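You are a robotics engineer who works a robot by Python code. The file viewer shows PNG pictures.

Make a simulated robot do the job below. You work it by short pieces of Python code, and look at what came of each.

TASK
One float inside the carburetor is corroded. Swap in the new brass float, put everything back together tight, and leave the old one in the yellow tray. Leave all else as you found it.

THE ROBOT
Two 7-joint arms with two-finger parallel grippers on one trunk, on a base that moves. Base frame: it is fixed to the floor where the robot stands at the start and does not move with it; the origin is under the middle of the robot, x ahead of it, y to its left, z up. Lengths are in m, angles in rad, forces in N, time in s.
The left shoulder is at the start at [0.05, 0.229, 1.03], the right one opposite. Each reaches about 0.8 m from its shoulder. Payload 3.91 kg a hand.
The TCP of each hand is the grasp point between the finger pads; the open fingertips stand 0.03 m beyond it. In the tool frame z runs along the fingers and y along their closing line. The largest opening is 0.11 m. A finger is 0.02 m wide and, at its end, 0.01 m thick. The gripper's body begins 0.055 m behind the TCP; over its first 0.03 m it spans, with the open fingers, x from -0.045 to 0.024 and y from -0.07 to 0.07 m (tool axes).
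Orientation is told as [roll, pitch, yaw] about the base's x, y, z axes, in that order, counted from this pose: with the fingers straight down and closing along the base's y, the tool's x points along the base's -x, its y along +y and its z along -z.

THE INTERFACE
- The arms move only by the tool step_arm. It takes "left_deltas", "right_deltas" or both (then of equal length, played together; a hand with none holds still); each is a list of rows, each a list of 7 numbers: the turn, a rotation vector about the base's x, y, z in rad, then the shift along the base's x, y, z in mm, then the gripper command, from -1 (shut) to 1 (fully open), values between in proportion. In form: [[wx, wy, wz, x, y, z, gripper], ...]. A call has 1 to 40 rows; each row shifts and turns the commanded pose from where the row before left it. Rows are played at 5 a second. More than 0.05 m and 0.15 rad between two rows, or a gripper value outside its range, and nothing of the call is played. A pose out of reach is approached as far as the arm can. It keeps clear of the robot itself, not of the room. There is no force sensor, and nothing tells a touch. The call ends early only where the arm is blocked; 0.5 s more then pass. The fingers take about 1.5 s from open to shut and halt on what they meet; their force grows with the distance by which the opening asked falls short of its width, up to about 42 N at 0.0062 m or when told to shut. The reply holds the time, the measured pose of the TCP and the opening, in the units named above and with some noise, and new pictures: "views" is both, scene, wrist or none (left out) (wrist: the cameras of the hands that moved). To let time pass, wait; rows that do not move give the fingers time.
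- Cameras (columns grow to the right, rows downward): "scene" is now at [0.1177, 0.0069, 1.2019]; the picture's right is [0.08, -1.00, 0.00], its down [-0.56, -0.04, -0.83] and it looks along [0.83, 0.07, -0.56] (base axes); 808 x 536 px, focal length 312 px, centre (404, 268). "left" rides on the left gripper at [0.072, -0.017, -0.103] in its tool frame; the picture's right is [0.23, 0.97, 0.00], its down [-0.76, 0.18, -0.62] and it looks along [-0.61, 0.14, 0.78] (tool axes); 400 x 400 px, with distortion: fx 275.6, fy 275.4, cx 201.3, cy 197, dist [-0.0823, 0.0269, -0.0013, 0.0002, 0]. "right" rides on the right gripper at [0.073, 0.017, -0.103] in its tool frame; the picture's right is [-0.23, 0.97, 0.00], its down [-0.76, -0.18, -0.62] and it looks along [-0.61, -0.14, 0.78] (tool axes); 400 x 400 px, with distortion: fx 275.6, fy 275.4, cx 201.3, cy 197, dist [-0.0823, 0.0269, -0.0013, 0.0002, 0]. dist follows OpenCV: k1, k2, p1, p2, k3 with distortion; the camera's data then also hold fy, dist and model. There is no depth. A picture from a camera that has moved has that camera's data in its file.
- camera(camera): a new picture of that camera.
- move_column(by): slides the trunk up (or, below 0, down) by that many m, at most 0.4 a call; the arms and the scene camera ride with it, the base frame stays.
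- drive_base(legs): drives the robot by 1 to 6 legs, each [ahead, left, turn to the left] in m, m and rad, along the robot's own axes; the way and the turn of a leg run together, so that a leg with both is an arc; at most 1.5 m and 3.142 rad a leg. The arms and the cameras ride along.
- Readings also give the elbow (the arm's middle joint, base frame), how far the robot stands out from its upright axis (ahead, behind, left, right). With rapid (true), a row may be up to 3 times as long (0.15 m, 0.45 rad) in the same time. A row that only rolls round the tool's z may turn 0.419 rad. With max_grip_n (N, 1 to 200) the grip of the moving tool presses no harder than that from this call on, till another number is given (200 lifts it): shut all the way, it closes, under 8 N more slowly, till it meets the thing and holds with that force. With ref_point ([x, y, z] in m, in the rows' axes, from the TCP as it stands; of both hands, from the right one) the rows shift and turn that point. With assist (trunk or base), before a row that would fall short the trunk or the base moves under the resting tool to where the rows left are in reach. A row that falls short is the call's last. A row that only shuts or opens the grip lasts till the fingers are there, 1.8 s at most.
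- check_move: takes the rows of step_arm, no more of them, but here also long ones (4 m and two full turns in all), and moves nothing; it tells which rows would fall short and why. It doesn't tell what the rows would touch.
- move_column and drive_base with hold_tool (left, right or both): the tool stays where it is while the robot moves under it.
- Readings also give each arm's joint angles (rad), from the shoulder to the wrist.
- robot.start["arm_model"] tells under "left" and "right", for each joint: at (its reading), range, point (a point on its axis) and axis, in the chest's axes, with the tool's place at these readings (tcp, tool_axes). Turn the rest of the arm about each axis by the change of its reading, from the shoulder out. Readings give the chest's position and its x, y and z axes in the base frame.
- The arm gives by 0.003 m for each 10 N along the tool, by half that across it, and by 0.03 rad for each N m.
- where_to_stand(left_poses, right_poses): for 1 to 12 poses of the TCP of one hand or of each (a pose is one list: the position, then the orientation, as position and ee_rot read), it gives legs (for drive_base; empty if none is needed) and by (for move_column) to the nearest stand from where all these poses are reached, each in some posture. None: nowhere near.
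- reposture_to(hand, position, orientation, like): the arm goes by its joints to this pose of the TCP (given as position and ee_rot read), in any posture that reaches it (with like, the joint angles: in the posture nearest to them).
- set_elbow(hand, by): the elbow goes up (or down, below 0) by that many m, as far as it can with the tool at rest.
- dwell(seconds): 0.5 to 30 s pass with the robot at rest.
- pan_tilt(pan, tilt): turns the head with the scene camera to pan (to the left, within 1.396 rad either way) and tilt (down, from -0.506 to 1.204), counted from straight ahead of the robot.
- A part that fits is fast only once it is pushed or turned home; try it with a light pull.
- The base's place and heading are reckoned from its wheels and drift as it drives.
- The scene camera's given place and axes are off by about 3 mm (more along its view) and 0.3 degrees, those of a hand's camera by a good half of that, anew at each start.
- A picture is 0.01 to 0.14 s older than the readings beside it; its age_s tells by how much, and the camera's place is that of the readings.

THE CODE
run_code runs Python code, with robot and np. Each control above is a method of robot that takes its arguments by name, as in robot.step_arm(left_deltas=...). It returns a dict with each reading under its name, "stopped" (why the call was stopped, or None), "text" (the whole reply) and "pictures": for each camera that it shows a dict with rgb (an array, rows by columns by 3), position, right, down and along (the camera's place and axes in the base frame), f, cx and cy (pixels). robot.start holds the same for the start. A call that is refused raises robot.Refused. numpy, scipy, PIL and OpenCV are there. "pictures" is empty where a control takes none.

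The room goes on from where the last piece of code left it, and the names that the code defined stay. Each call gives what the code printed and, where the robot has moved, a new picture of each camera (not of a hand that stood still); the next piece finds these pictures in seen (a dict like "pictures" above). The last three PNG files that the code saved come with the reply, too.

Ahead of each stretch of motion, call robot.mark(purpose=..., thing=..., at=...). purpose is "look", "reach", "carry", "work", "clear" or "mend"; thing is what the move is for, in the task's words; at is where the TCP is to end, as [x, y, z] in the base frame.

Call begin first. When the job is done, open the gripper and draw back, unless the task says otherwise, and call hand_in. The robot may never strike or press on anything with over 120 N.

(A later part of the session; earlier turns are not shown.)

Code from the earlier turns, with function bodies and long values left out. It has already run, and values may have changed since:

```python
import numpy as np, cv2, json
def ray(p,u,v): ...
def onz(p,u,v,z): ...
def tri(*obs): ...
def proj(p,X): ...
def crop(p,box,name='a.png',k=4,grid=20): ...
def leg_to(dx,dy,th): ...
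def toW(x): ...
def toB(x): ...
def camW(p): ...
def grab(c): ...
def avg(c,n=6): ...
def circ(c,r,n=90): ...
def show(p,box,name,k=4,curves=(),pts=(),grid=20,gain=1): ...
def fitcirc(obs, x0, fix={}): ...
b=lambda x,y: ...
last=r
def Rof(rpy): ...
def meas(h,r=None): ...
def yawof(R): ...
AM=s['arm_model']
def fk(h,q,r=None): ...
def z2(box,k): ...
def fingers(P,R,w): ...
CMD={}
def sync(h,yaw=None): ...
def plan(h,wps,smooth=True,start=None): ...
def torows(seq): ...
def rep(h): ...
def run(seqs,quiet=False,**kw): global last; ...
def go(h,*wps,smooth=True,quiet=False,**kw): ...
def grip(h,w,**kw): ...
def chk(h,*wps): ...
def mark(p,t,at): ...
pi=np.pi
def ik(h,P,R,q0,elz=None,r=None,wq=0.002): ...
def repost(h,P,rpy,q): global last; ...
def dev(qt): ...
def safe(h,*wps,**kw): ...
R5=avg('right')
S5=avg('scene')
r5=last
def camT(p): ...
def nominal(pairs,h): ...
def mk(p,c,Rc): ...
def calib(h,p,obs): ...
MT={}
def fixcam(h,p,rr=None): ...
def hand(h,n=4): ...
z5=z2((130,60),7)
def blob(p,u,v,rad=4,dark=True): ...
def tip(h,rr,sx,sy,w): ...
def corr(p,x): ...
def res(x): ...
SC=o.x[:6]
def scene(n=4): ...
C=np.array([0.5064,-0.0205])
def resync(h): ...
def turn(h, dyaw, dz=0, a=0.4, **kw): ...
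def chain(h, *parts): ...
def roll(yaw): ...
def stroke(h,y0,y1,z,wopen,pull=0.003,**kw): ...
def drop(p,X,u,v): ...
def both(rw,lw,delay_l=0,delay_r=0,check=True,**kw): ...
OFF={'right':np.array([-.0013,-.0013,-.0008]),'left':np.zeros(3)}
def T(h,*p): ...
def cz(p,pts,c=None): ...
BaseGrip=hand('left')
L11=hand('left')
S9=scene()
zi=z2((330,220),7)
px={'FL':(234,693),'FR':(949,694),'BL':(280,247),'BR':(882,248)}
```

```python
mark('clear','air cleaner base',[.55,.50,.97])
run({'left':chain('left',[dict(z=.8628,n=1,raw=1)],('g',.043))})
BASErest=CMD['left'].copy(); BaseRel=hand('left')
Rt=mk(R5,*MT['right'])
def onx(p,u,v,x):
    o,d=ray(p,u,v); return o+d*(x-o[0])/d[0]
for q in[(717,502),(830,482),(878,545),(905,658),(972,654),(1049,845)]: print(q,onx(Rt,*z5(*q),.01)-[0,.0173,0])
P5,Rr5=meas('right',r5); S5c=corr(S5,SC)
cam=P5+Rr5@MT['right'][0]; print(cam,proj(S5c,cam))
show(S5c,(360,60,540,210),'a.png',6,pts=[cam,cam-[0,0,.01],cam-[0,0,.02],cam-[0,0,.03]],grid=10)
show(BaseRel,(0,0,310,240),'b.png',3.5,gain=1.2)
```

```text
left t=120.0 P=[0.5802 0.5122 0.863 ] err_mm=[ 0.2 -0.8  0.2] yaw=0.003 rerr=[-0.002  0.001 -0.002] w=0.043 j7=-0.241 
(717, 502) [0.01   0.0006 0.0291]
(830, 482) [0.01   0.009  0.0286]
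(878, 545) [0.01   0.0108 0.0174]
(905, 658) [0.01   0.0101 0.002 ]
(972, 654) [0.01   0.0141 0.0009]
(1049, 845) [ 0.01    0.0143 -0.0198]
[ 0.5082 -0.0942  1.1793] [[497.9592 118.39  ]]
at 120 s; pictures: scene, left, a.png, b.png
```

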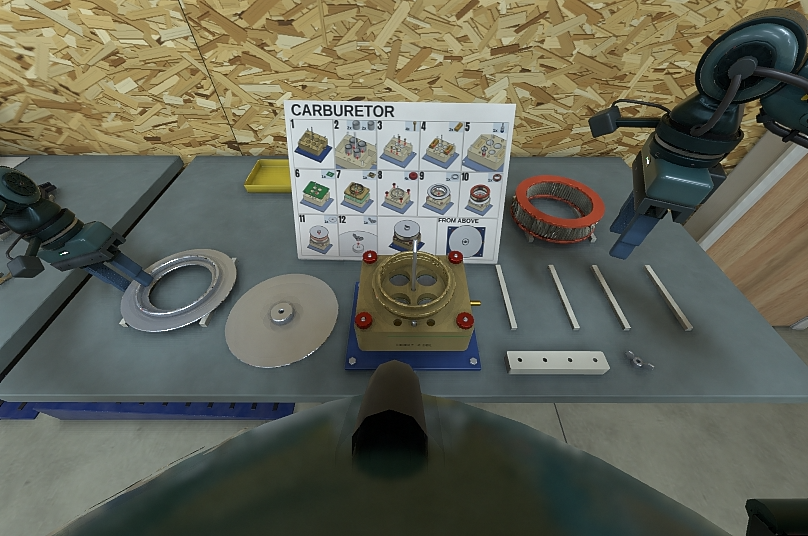

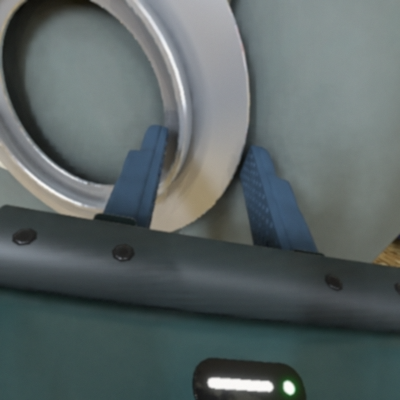

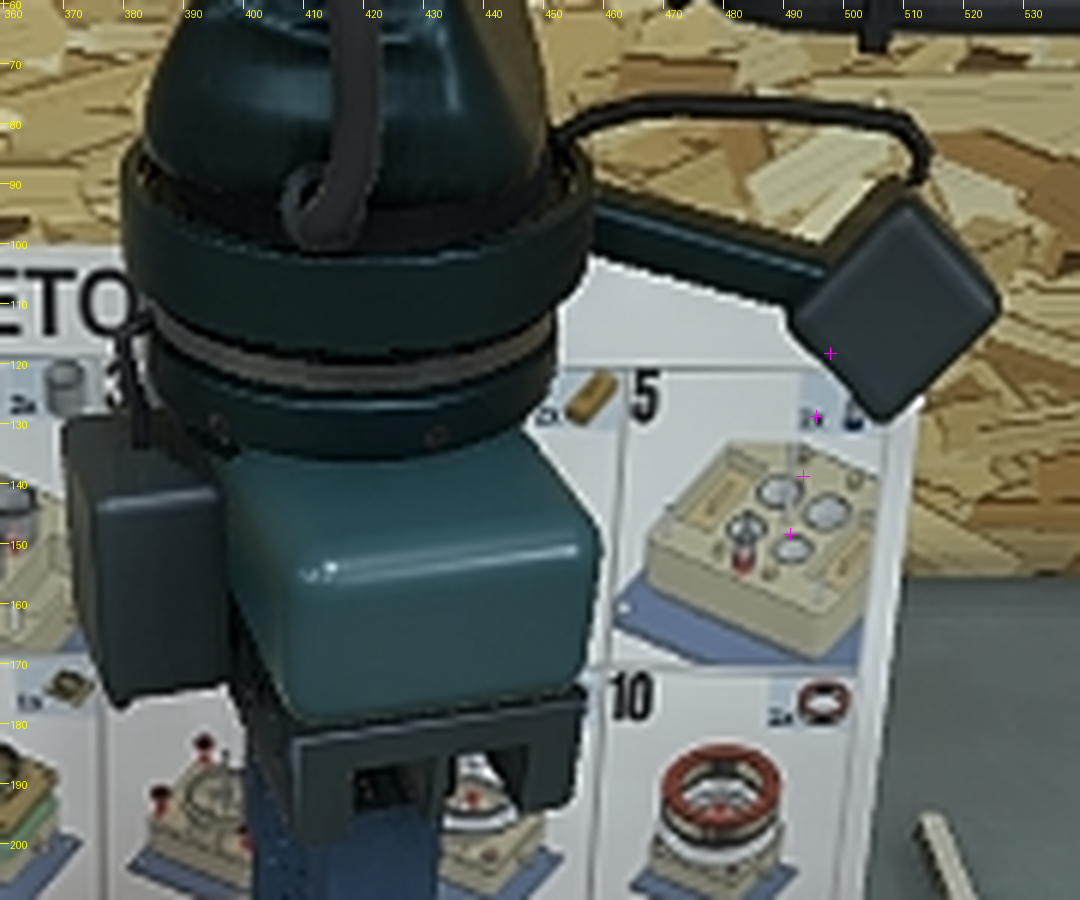

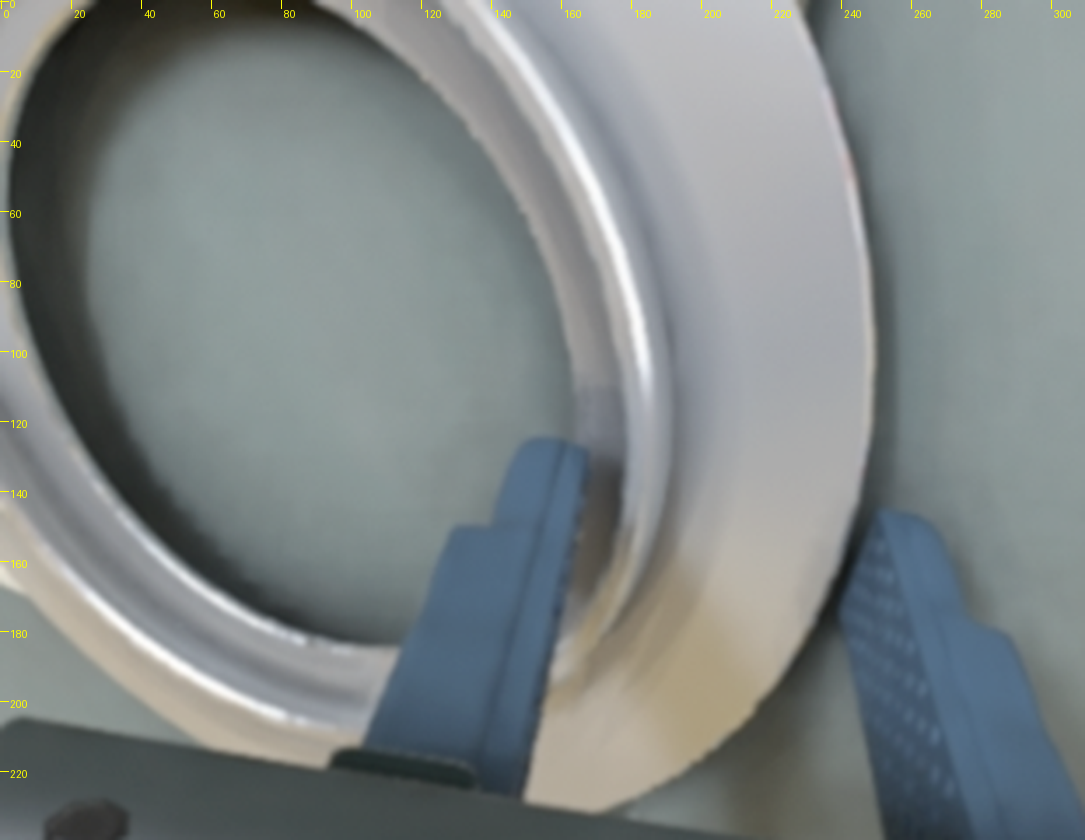

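```python
NUT={'FR':C+[-.062,-.072],'BR':C+[.062,-.072],'FL':C+[-.062,.072],'BL':C+[.062,.072]}
def yaw_for(h,P,j7,yaw0):
    q0=np.array(last[h+'_joint angles']); ez=toW(last[h+'_elbow'])[2]
    rg=np.array(AM[h]['range']); sg=-1 if h=='right' else 1
    y=CMD[h][5]; q0=q0.copy()
    y_mid=y+sg*(0-q0[6]); q0[6]=0
    q,e,el=ik(h,np.array(P),Rof([0,0,y_mid]),q0,min(ez,1.2))
    return y_mid+sg*(j7-q[6])
P=T('right',*NUT['FR'],.985); y=yaw_for('right',P,2.7,0); print(y)
mark('reach','thumb nut',[*NUT['FR'],.951])
both([dict(p=P+[0,-.03,.03],yaw=y,w=.036),dict(p=P,v=.02)],[dict(d=[0,.004,.025],v=.01),dict(p=[.47,.36,1.0],roll=0)])
Rn=hand('right')
show(Rn,(140,60,270,190),'a.png',7,[circ([*NUT['FR'],.929],.0122)],pts=[[*NUT['FR'],.932]],grid=10,gain=1.2)
```

```text
-4.307476038620209
right t=124.7 P=[ 0.4453 -0.0916  0.985 ] err_mm=[-0.4 -0.4 -0.8] yaw=-4.307 rerr=[-0.001 -0.002 -0.003] w=0.036 j7=2.709 
left t=124.7 P=[0.4698 0.3598 0.9995] err_mm=[-0.2 -0.2 -0.5] yaw=0.003 rerr=[ 0.003  0.003 -0.   ] w=0.043 j7=0.667
at 125 s; pictures: scene, right, left, a.png
```

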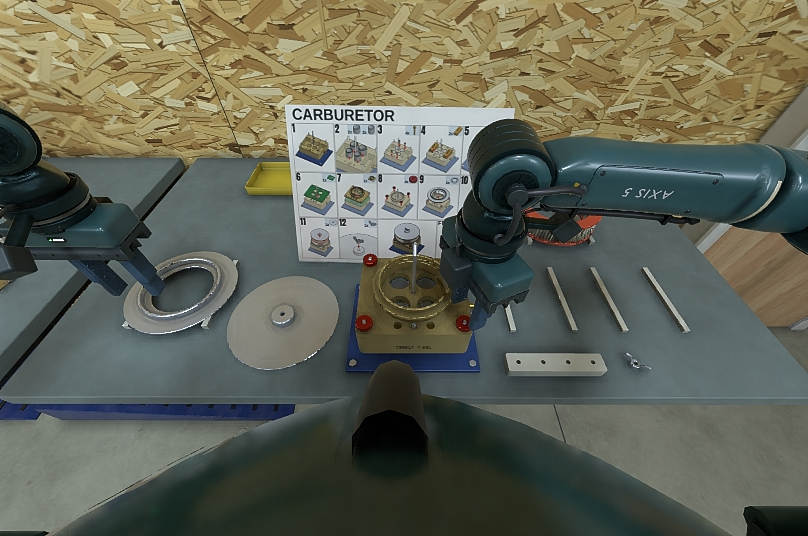

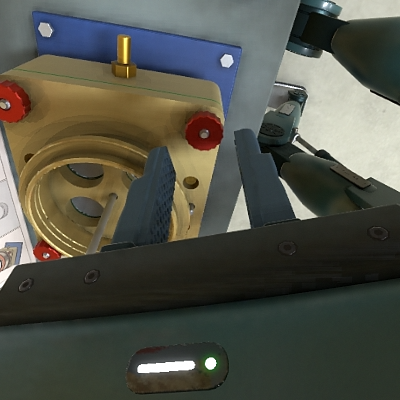

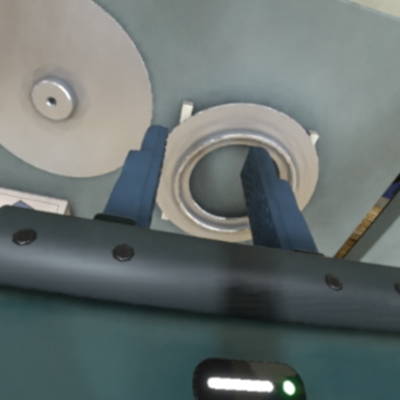

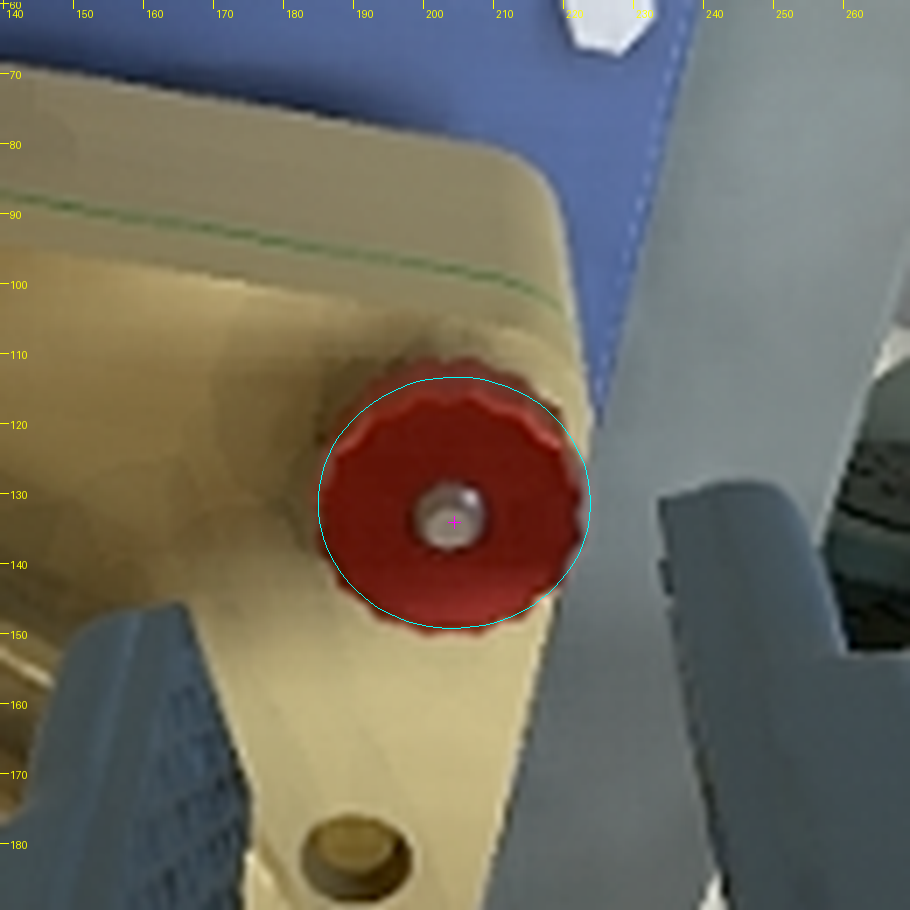

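```python
OFF['right']=np.array([-.0009,-.0007,-.0008])
ZN=T('right',0,0,.952)[2]
def down_grip(k):
    P=T('right',*NUT[k],.952)
    run({'right':chain('right',[dict(p=P,w=.032,v=.012)],('g',0.))},max_grip_n=200)
down_grip('FR')
N0=hand('right'); ya=CMD['right'][5]
mark('work','thumb nut',[*NUT['FR'],.955])
run({'right':chain('right',[dict(yaw=ya+.5,a=.25),dict(yaw=ya+5.5,a=.41)],[dict(z=ZN+.004,n=1,raw=1)])})
N1=hand('right')
show(N0,(140,90,270,220),'a.png',6,grid=10,gain=1.2);show(N1,(140,90,270,220),'b.png',6,grid=10,gain=1.2)
```

```text
right t=126.4 P=[ 0.4449 -0.0918  0.9517] err_mm=[-0.4  0.  -1.1] yaw=-4.307 rerr=[-0.002  0.    -0.001] w=0.0236 j7=2.704 
right t=130.4 P=[ 0.4437 -0.0912  0.9525] err_mm=[-1.6  0.6 -4.3] yaw=1.193 rerr=[ 0.002 -0.002  0.002] w=0.0234 j7=-2.793
at 130 s; pictures: scene, right, a.png, b.png
```

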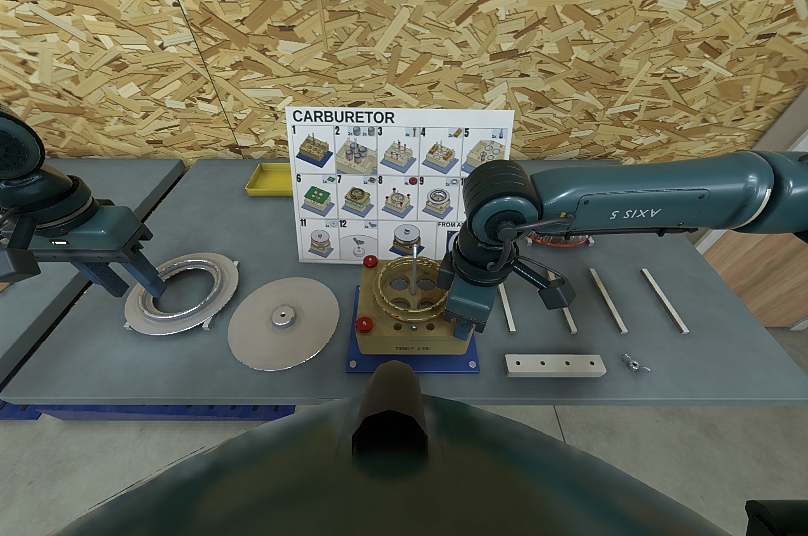

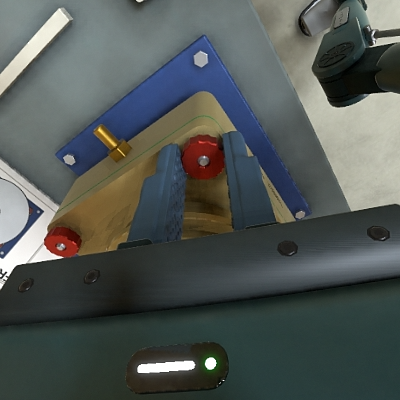

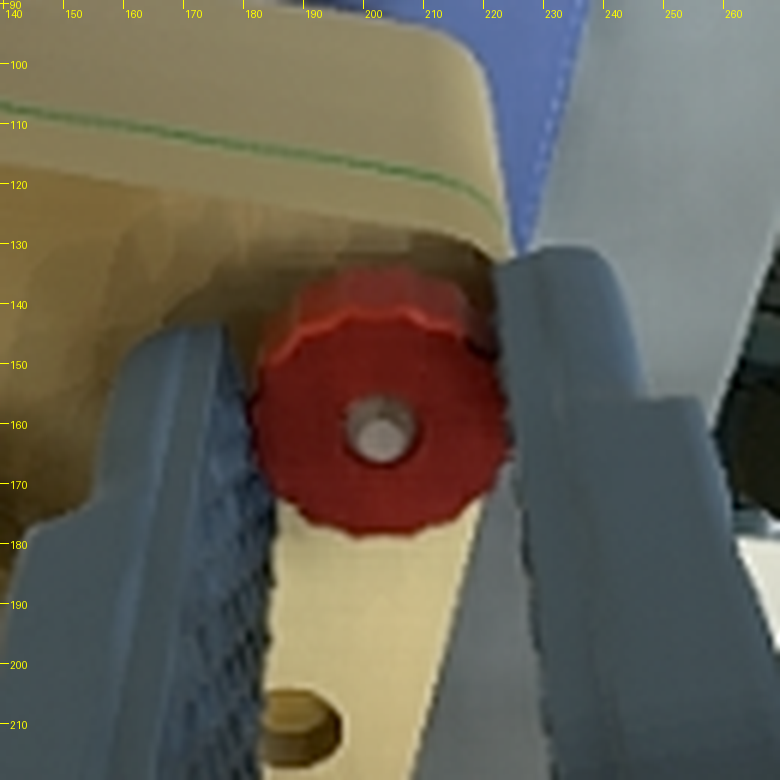

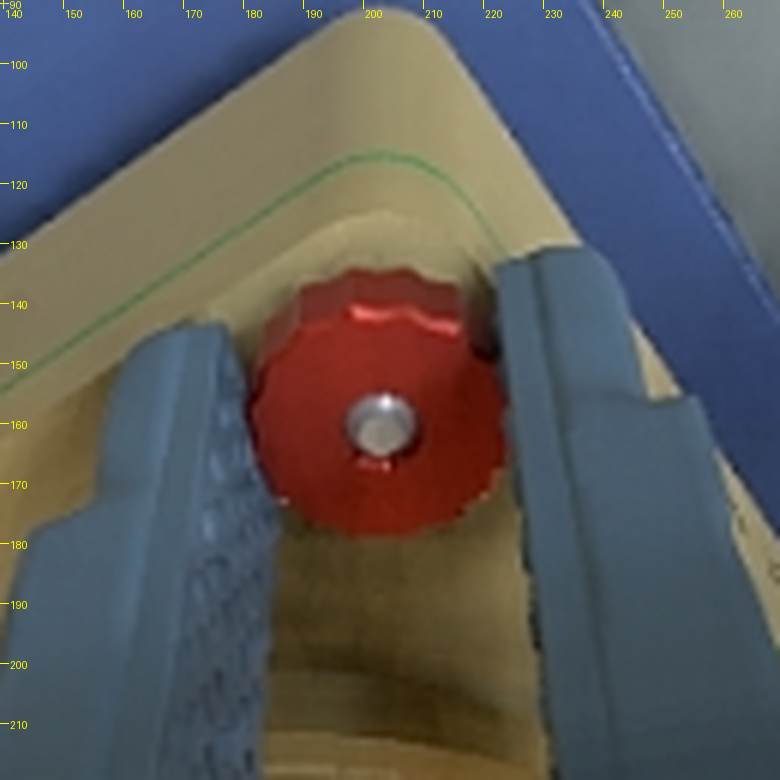

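```python
def unscrew(ya,z0,nmax=4,first=1,pitch=.0008):
    for i in range(first,first+nmax):
        z=z0+i*pitch*5.5/(2*pi)
        stroke('right',ya,ya+5.5,z,.032,pull=.005)
        if meas('right')[0][2]-CMD['right'][2]>-.0027: print('free after',i+1,'strokes'); return i+1,z
    return None,z
n_,zfree=unscrew(ya,ZN)
N2=hand('right');show(N2,(140,90,270,220),'a.png',6,grid=10,gain=1.2)
```

```text
right t=138.8 P=[ 0.4457 -0.0926  0.9532] err_mm=[ 0.4 -0.8 -5.3] yaw=1.193 rerr=[0.001 0.002 0.   ] w=0.0235 j7=-2.793 
right t=147.2 P=[ 0.4444 -0.0936  0.9562] err_mm=[-0.9 -1.8 -3. ] yaw=1.193 rerr=[-0.004  0.003 -0.003] w=0.0235 j7=-2.791 
right t=155.7 P=[ 0.4455 -0.0925  0.9599] err_mm=[ 0.2 -0.7 -0. ] yaw=1.193 rerr=[ 0.003 -0.     0.001] w=0.0235 j7=-2.798 
free after 4 strokes
at 156 s; pictures: scene, right, a.png
```

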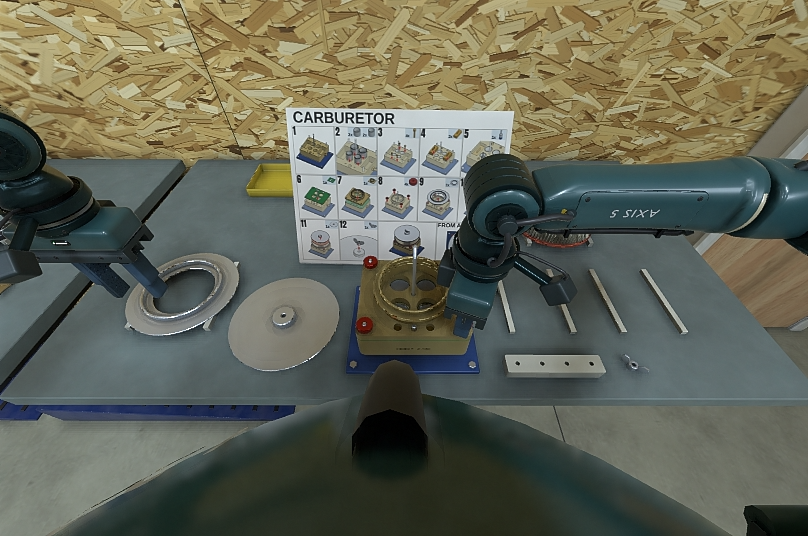

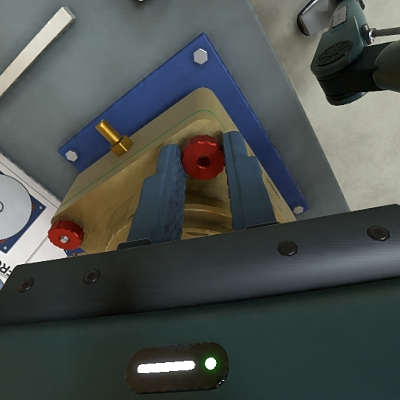

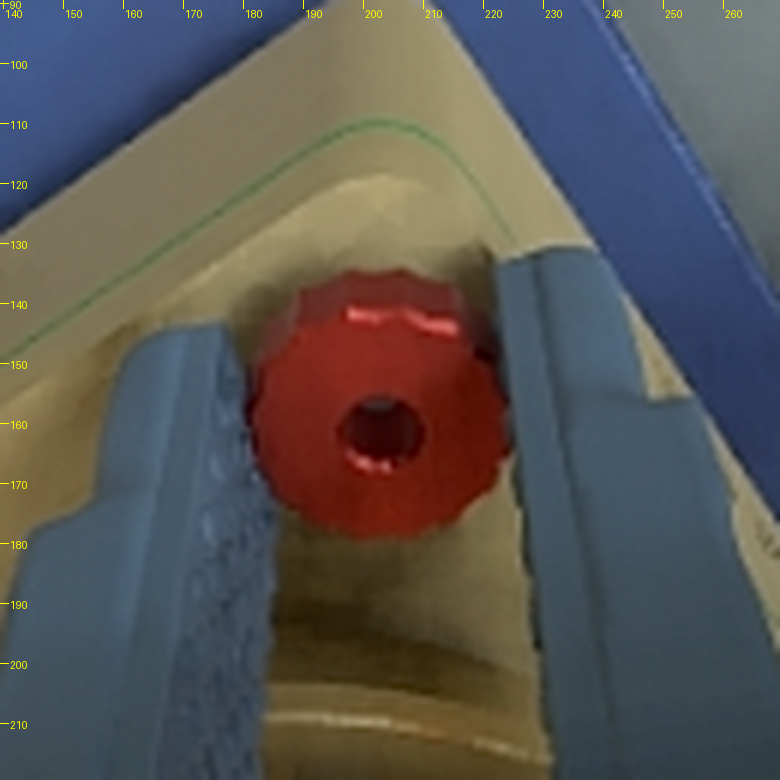

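```python
SLOT={'FR':(.427,-.310),'BR':(.427,-.270),'FL':(.427,-.230),'BL':(.427,-.190)}
NutRef={'FR':N2}; NutYaw={'FR':ya}
def to_slot(k,via=()):
    mark('carry','thumb nut',[*SLOT[k],.8705])
    P=T('right',*SLOT[k],.8705)
    safe('right',dict(z=.982,v=.008),*via,dict(p=P+[0,0,.05],yaw=-pi/2),dict(p=P+[0,0,.008],v=.018),dict(p=P+[0,0,.001],v=.004))
to_slot('FR',[dict(p=[.44,-.20,.975],yaw=-.4)])
N3=hand('right');show(N3,(120,80,290,230),'a.png',6,grid=10,gain=1.2)
show(scene(),(560,310,660,390),'b.png',9,grid=10)
```

```text
right t=162.0 P=[ 0.4272 -0.3104  0.8726] err_mm=[-0.7 -1.1  0.3] yaw=-1.571 rerr=[-0.002  0.    -0.003] w=0.0235 j7=-0.648
at 162 s; pictures: scene, right, a.png, b.png
```

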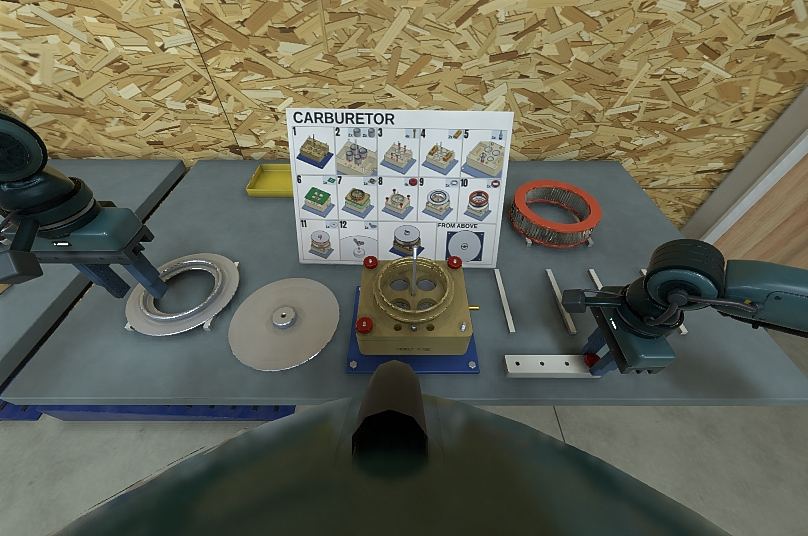

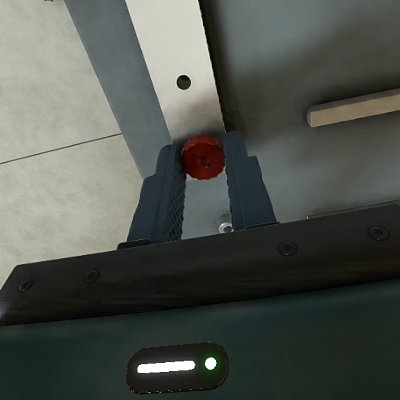

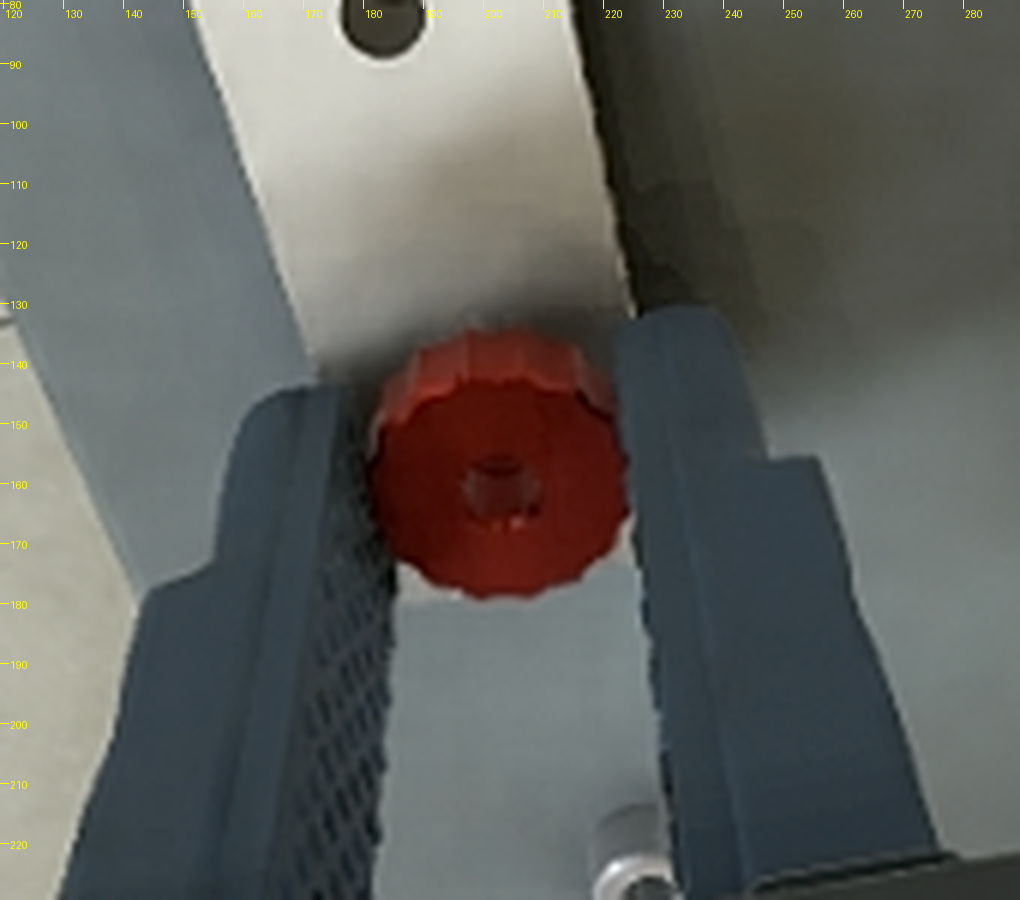

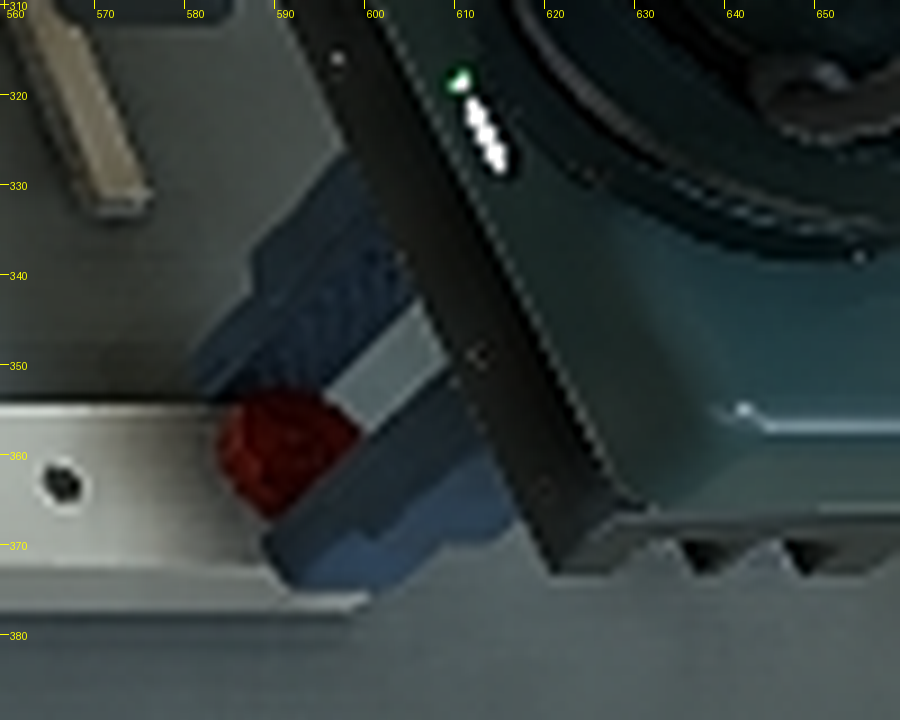

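```python
SlotPose={}; SlotPic={}
def release(k):
    mark('clear','thumb nut',[*SLOT[k],.9])
    grip('right',.033); SlotPose[k]=CMD['right'].copy(); SlotPic[k]=hand('right')
def to_nut(k,via):
    P=T('right',*NUT[k],.985); y=yaw_for('right',P,2.7,0)
    mark('reach','thumb nut',[*NUT[k],.952])
    y0=CMD['right'][5]; pts=[CMD['right'][:3]+[0,0,.02]]+[np.array(v) for v in via]+[P+[0,0,.012]]
    L_=np.cumsum([0]+[np.linalg.norm(a-b) for a,b in zip(pts[:-1],pts[1:])])
    wps=[dict(p=pts[0],v=.012)]+[dict(p=q,yaw=y0+(y-y0)*l/L_[-1],w=.036) for q,l in zip(pts[1:],L_[1:])]+[dict(p=P,v=.015)]
    safe('right',*wps)
    Rn=hand('right')
    show(Rn,(140,60,270,190),'a.png',7,[circ([*NUT[k],.930],.0122)],pts=[[*NUT[k],.932]],grid=10,gain=1.2)
    return Rn
release('FR')
Rn=to_nut('BR',[[.47,-.24,.97]])
show(SlotPic['FR'],(120,80,290,230),'b.png',6,grid=10,gain=1.2)
```

```text
right t=162.5 P=[ 0.4262 -0.3101  0.8712] err_mm=[-1.7 -0.8 -1.1] yaw=-1.571 rerr=[-0.002  0.    -0.003] w=0.0336 j7=-0.646 
right t=168.5 P=[ 0.5677 -0.0924  0.9848] err_mm=[-1.6 -0.6 -1. ] yaw=-4.682 rerr=[-0.003 -0.003  0.   ] w=0.0355 j7=2.709
at 168 s; pictures: scene, right, a.png, b.png
```

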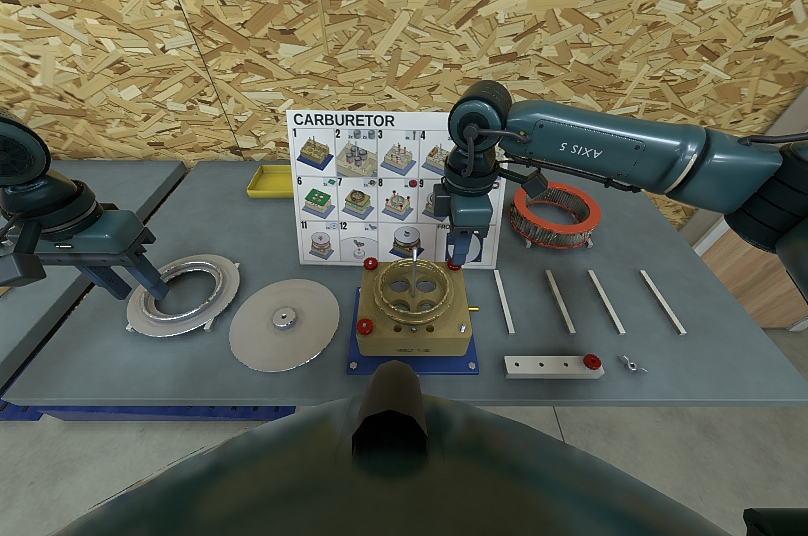

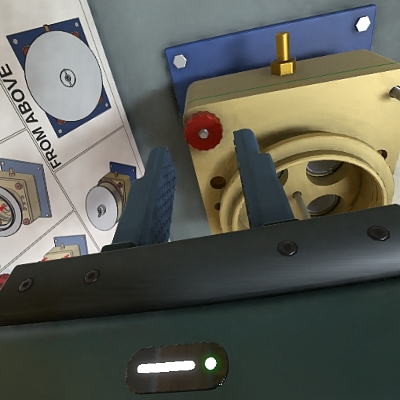

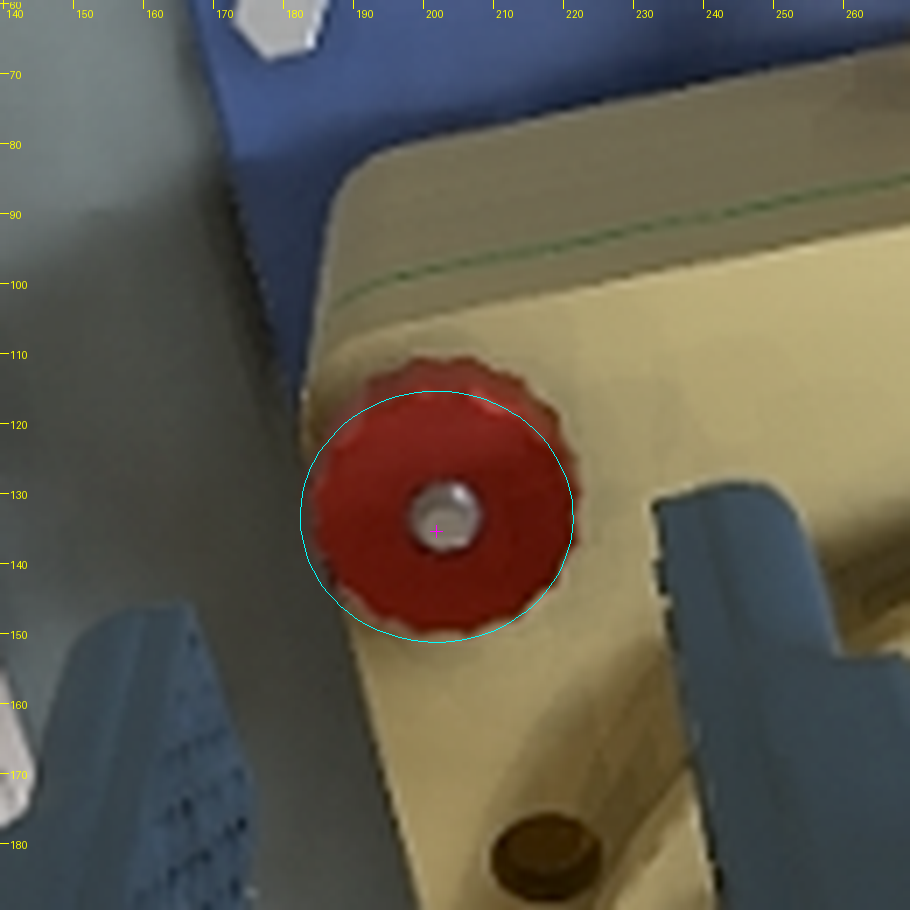

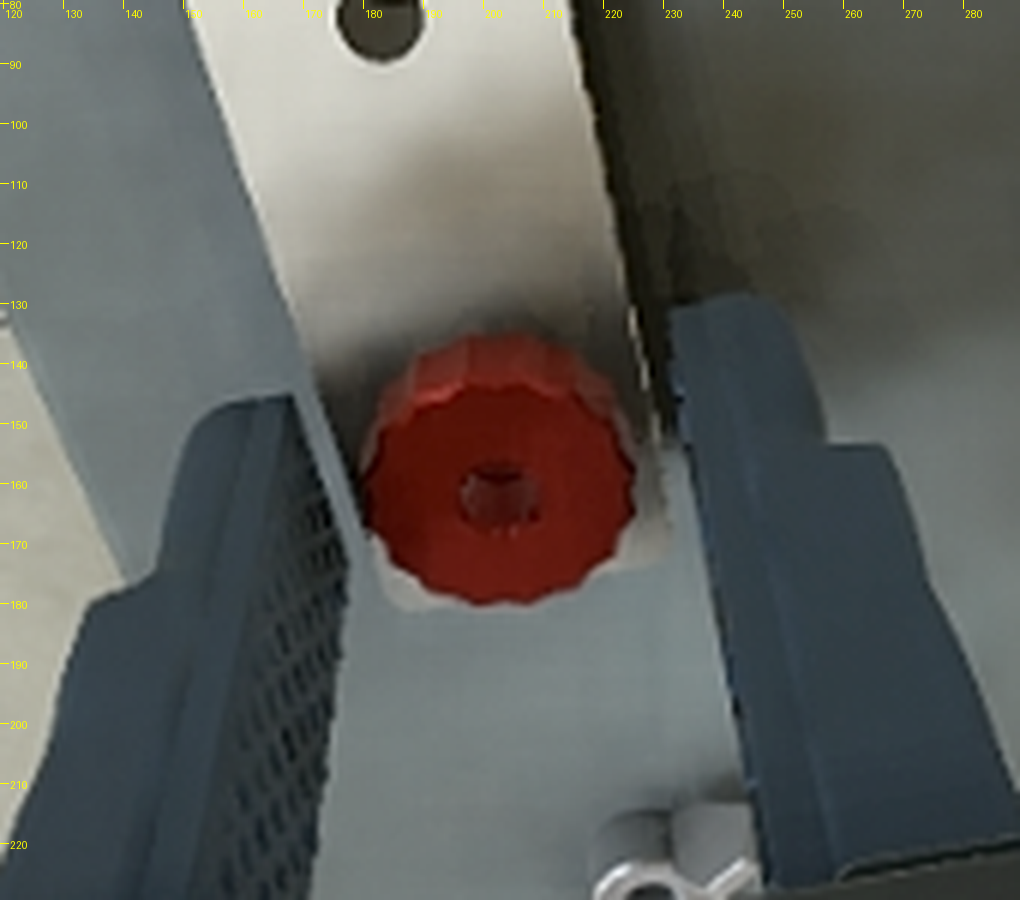

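```python
def take_nut(k):
    down_grip(k); ya=CMD['right'][5]; NutYaw[k]=ya
    A=hand('right')
    mark('work','thumb nut',[*NUT[k],.959])
    run({'right':chain('right',[dict(yaw=ya+.5,a=.25),dict(yaw=ya+5.5,a=.41)])})
    n_,z=unscrew(ya,ZN)
    B=hand('right'); NutRef[k]=B
    show(A,(140,90,270,220),'a.png',5,grid=10,gain=1.2);show(B,(140,90,270,220),'b.png',5,grid=10,gain=1.2)
    return n_
take_nut('BR')
```

```text
right t=170.2 P=[ 0.5683 -0.0922  0.9522] err_mm=[-1.  -0.4 -0.6] yaw=-4.682 rerr=[-0.003 -0.001  0.001] w=0.0232 j7=2.704 
right t=174.0 P=[ 0.5689 -0.0925  0.9531] err_mm=[-0.4 -0.7  0.3] yaw=0.818 rerr=[ 0.003 -0.003  0.   ] w=0.0232 j7=-2.796 
right t=182.4 P=[ 0.5679 -0.0923  0.9522] err_mm=[-1.4 -0.5 -6.3] yaw=0.818 rerr=[-0.003 -0.003  0.003] w=0.0237 j7=-2.798 
right t=190.8 P=[ 0.5677 -0.0923  0.9539] err_mm=[-1.6 -0.5 -5.3] yaw=0.818 rerr=[-0.002  0.005  0.004] w=0.0228 j7=-2.801 
right t=199.2 P=[ 0.5686 -0.0919  0.9591] err_mm=[-0.7 -0.1 -0.8] yaw=0.818 rerr=[ 0.    -0.004  0.002] w=0.0238 j7=-2.796 
free after 4 strokes
at 199 s; pictures: scene, right, a.png, b.png
```

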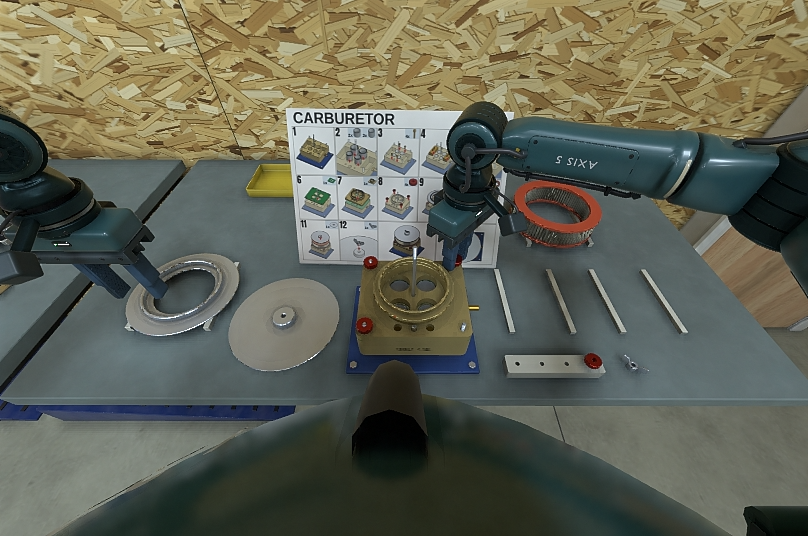

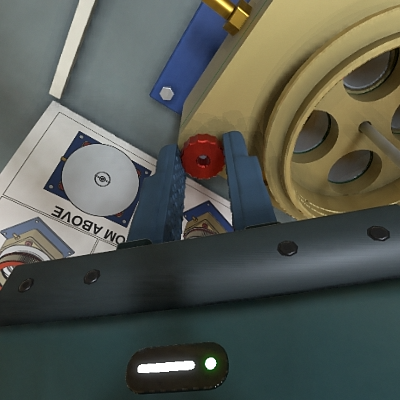

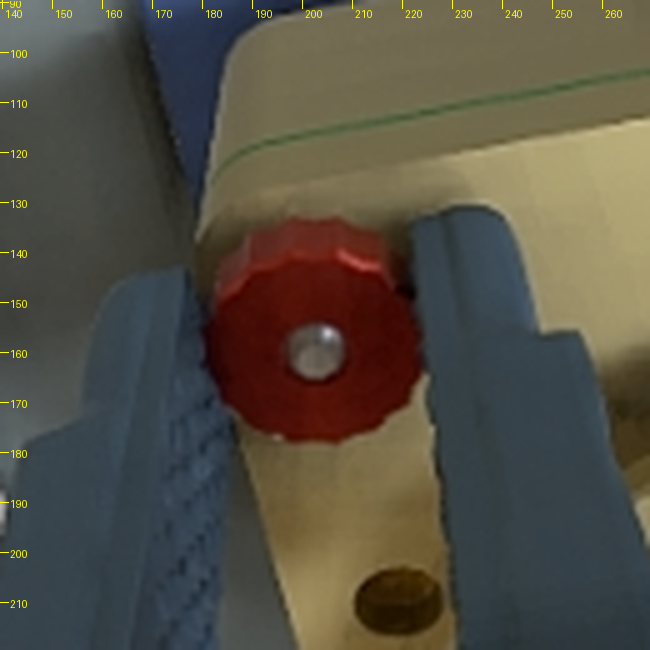

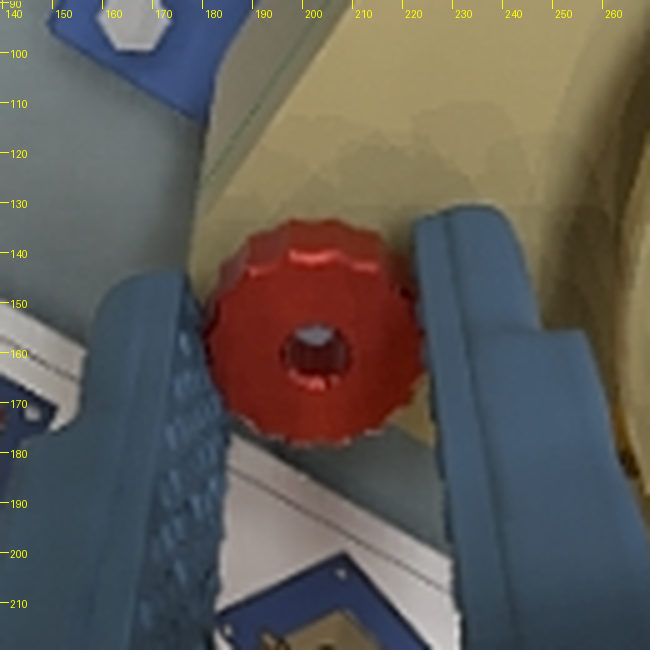

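```python
def to_slot(k,via=()):
    mark('carry','thumb nut',[*SLOT[k],.8722])
    P=T('right',*SLOT[k],.8719)
    safe('right',dict(z=.978,v=.008),*via,dict(p=P+[0,0,.05],yaw=-pi/2),dict(p=P+[0,0,.007],v=.018),dict(p=P,v=.004))
to_slot('BR',[dict(p=[.51,-.19,.985],yaw=-.5)])
release('BR')
Rn=to_nut('FL',[[.425,-.19,.975],[.425,-.05,1.0]])
show(SlotPic['BR'],(120,80,290,230),'b.png',5,grid=10,gain=1.2)
```

```text
right t=204.9 P=[ 0.4277 -0.2695  0.8739] err_mm=[-0.2 -0.2  1.2] yaw=-1.571 rerr=[ 0.002 -0.006  0.002] w=0.0238 j7=-0.503 
right t=205.5 P=[ 0.4271 -0.2695  0.871 ] err_mm=[-0.8 -0.2 -1.7] yaw=-1.571 rerr=[ 0.    -0.001  0.001] w=0.0328 j7=-0.503 
right t=210.8 P=[0.4445 0.0526 0.985 ] err_mm=[-0.8  0.4 -0.8] yaw=-4.168 rerr=[-0.004 -0.006  0.002] w=0.0349 j7=2.712
at 211 s; pictures: scene, right, a.png, b.png
```

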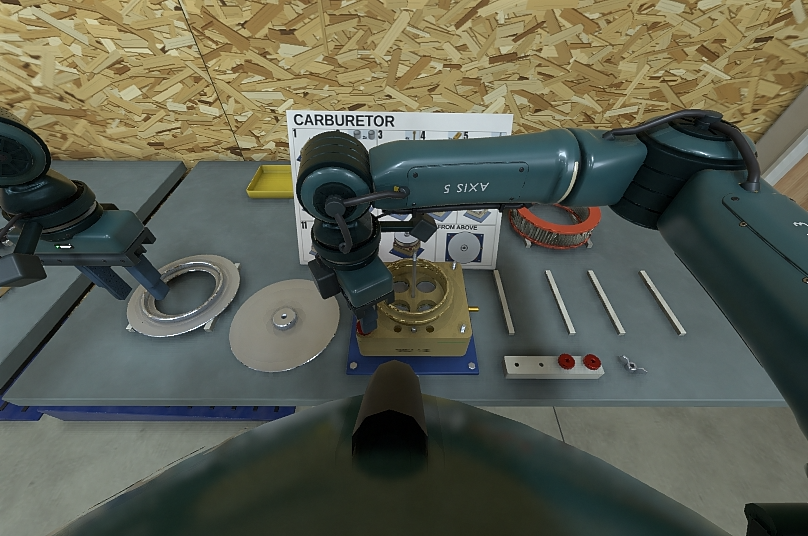

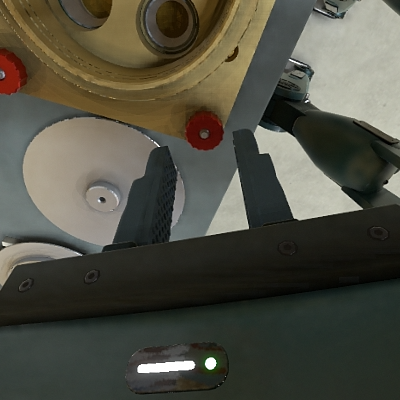

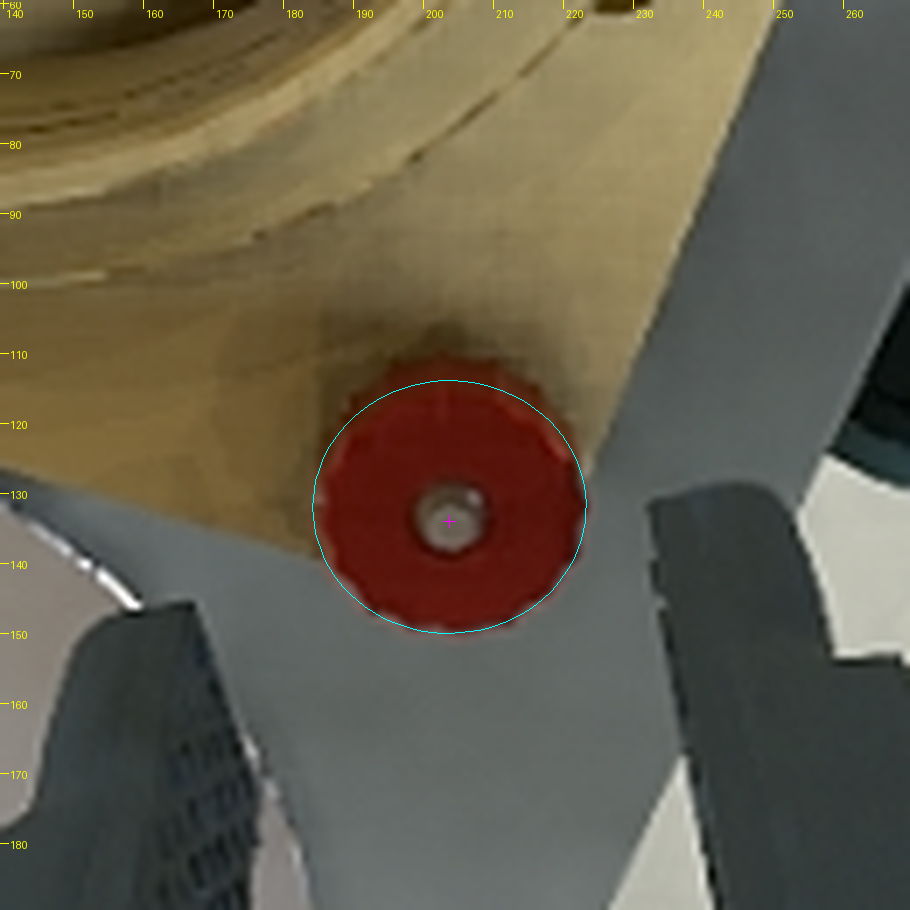

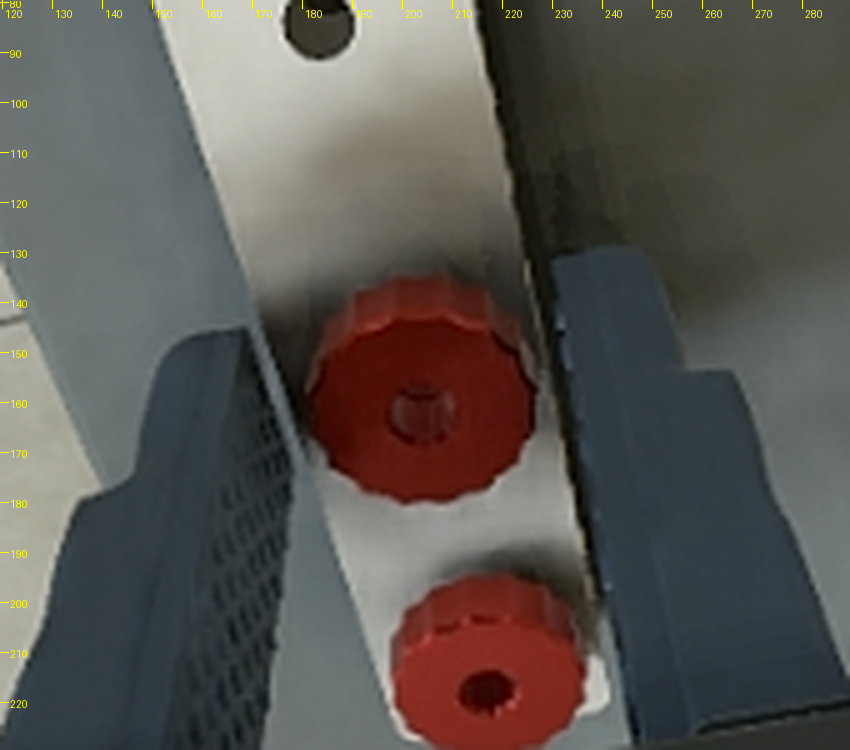

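```python
take_nut('FL')
```

```text
right t=212.6 P=[0.4435 0.0514 0.9507] err_mm=[-1.8 -0.8 -2.1] yaw=-4.168 rerr=[-0.003  0.002  0.004] w=0.0231 j7=2.705 
right t=216.5 P=[0.4437 0.0518 0.9518] err_mm=[-1.6 -0.4 -1. ] yaw=1.332 rerr=[ 0.001 -0.     0.005] w=0.0231 j7=-2.794 
right t=224.9 P=[0.4446 0.0525 0.953 ] err_mm=[-0.7  0.3 -5.5] yaw=1.332 rerr=[-0.002 -0.001  0.004] w=0.0236 j7=-2.787 
right t=233.3 P=[0.4444 0.0516 0.9537] err_mm=[-0.9 -0.6 -5.5] yaw=1.332 rerr=[-0.003 -0.002  0.004] w=0.0231 j7=-2.786 
right t=241.7 P=[0.444  0.0525 0.9582] err_mm=[-1.3  0.3 -1.7] yaw=1.332 rerr=[-0.001  0.002  0.001] w=0.0238 j7=-2.791 
free after 4 strokes
at 242 s; pictures: scene, right, a.png, b.png
```

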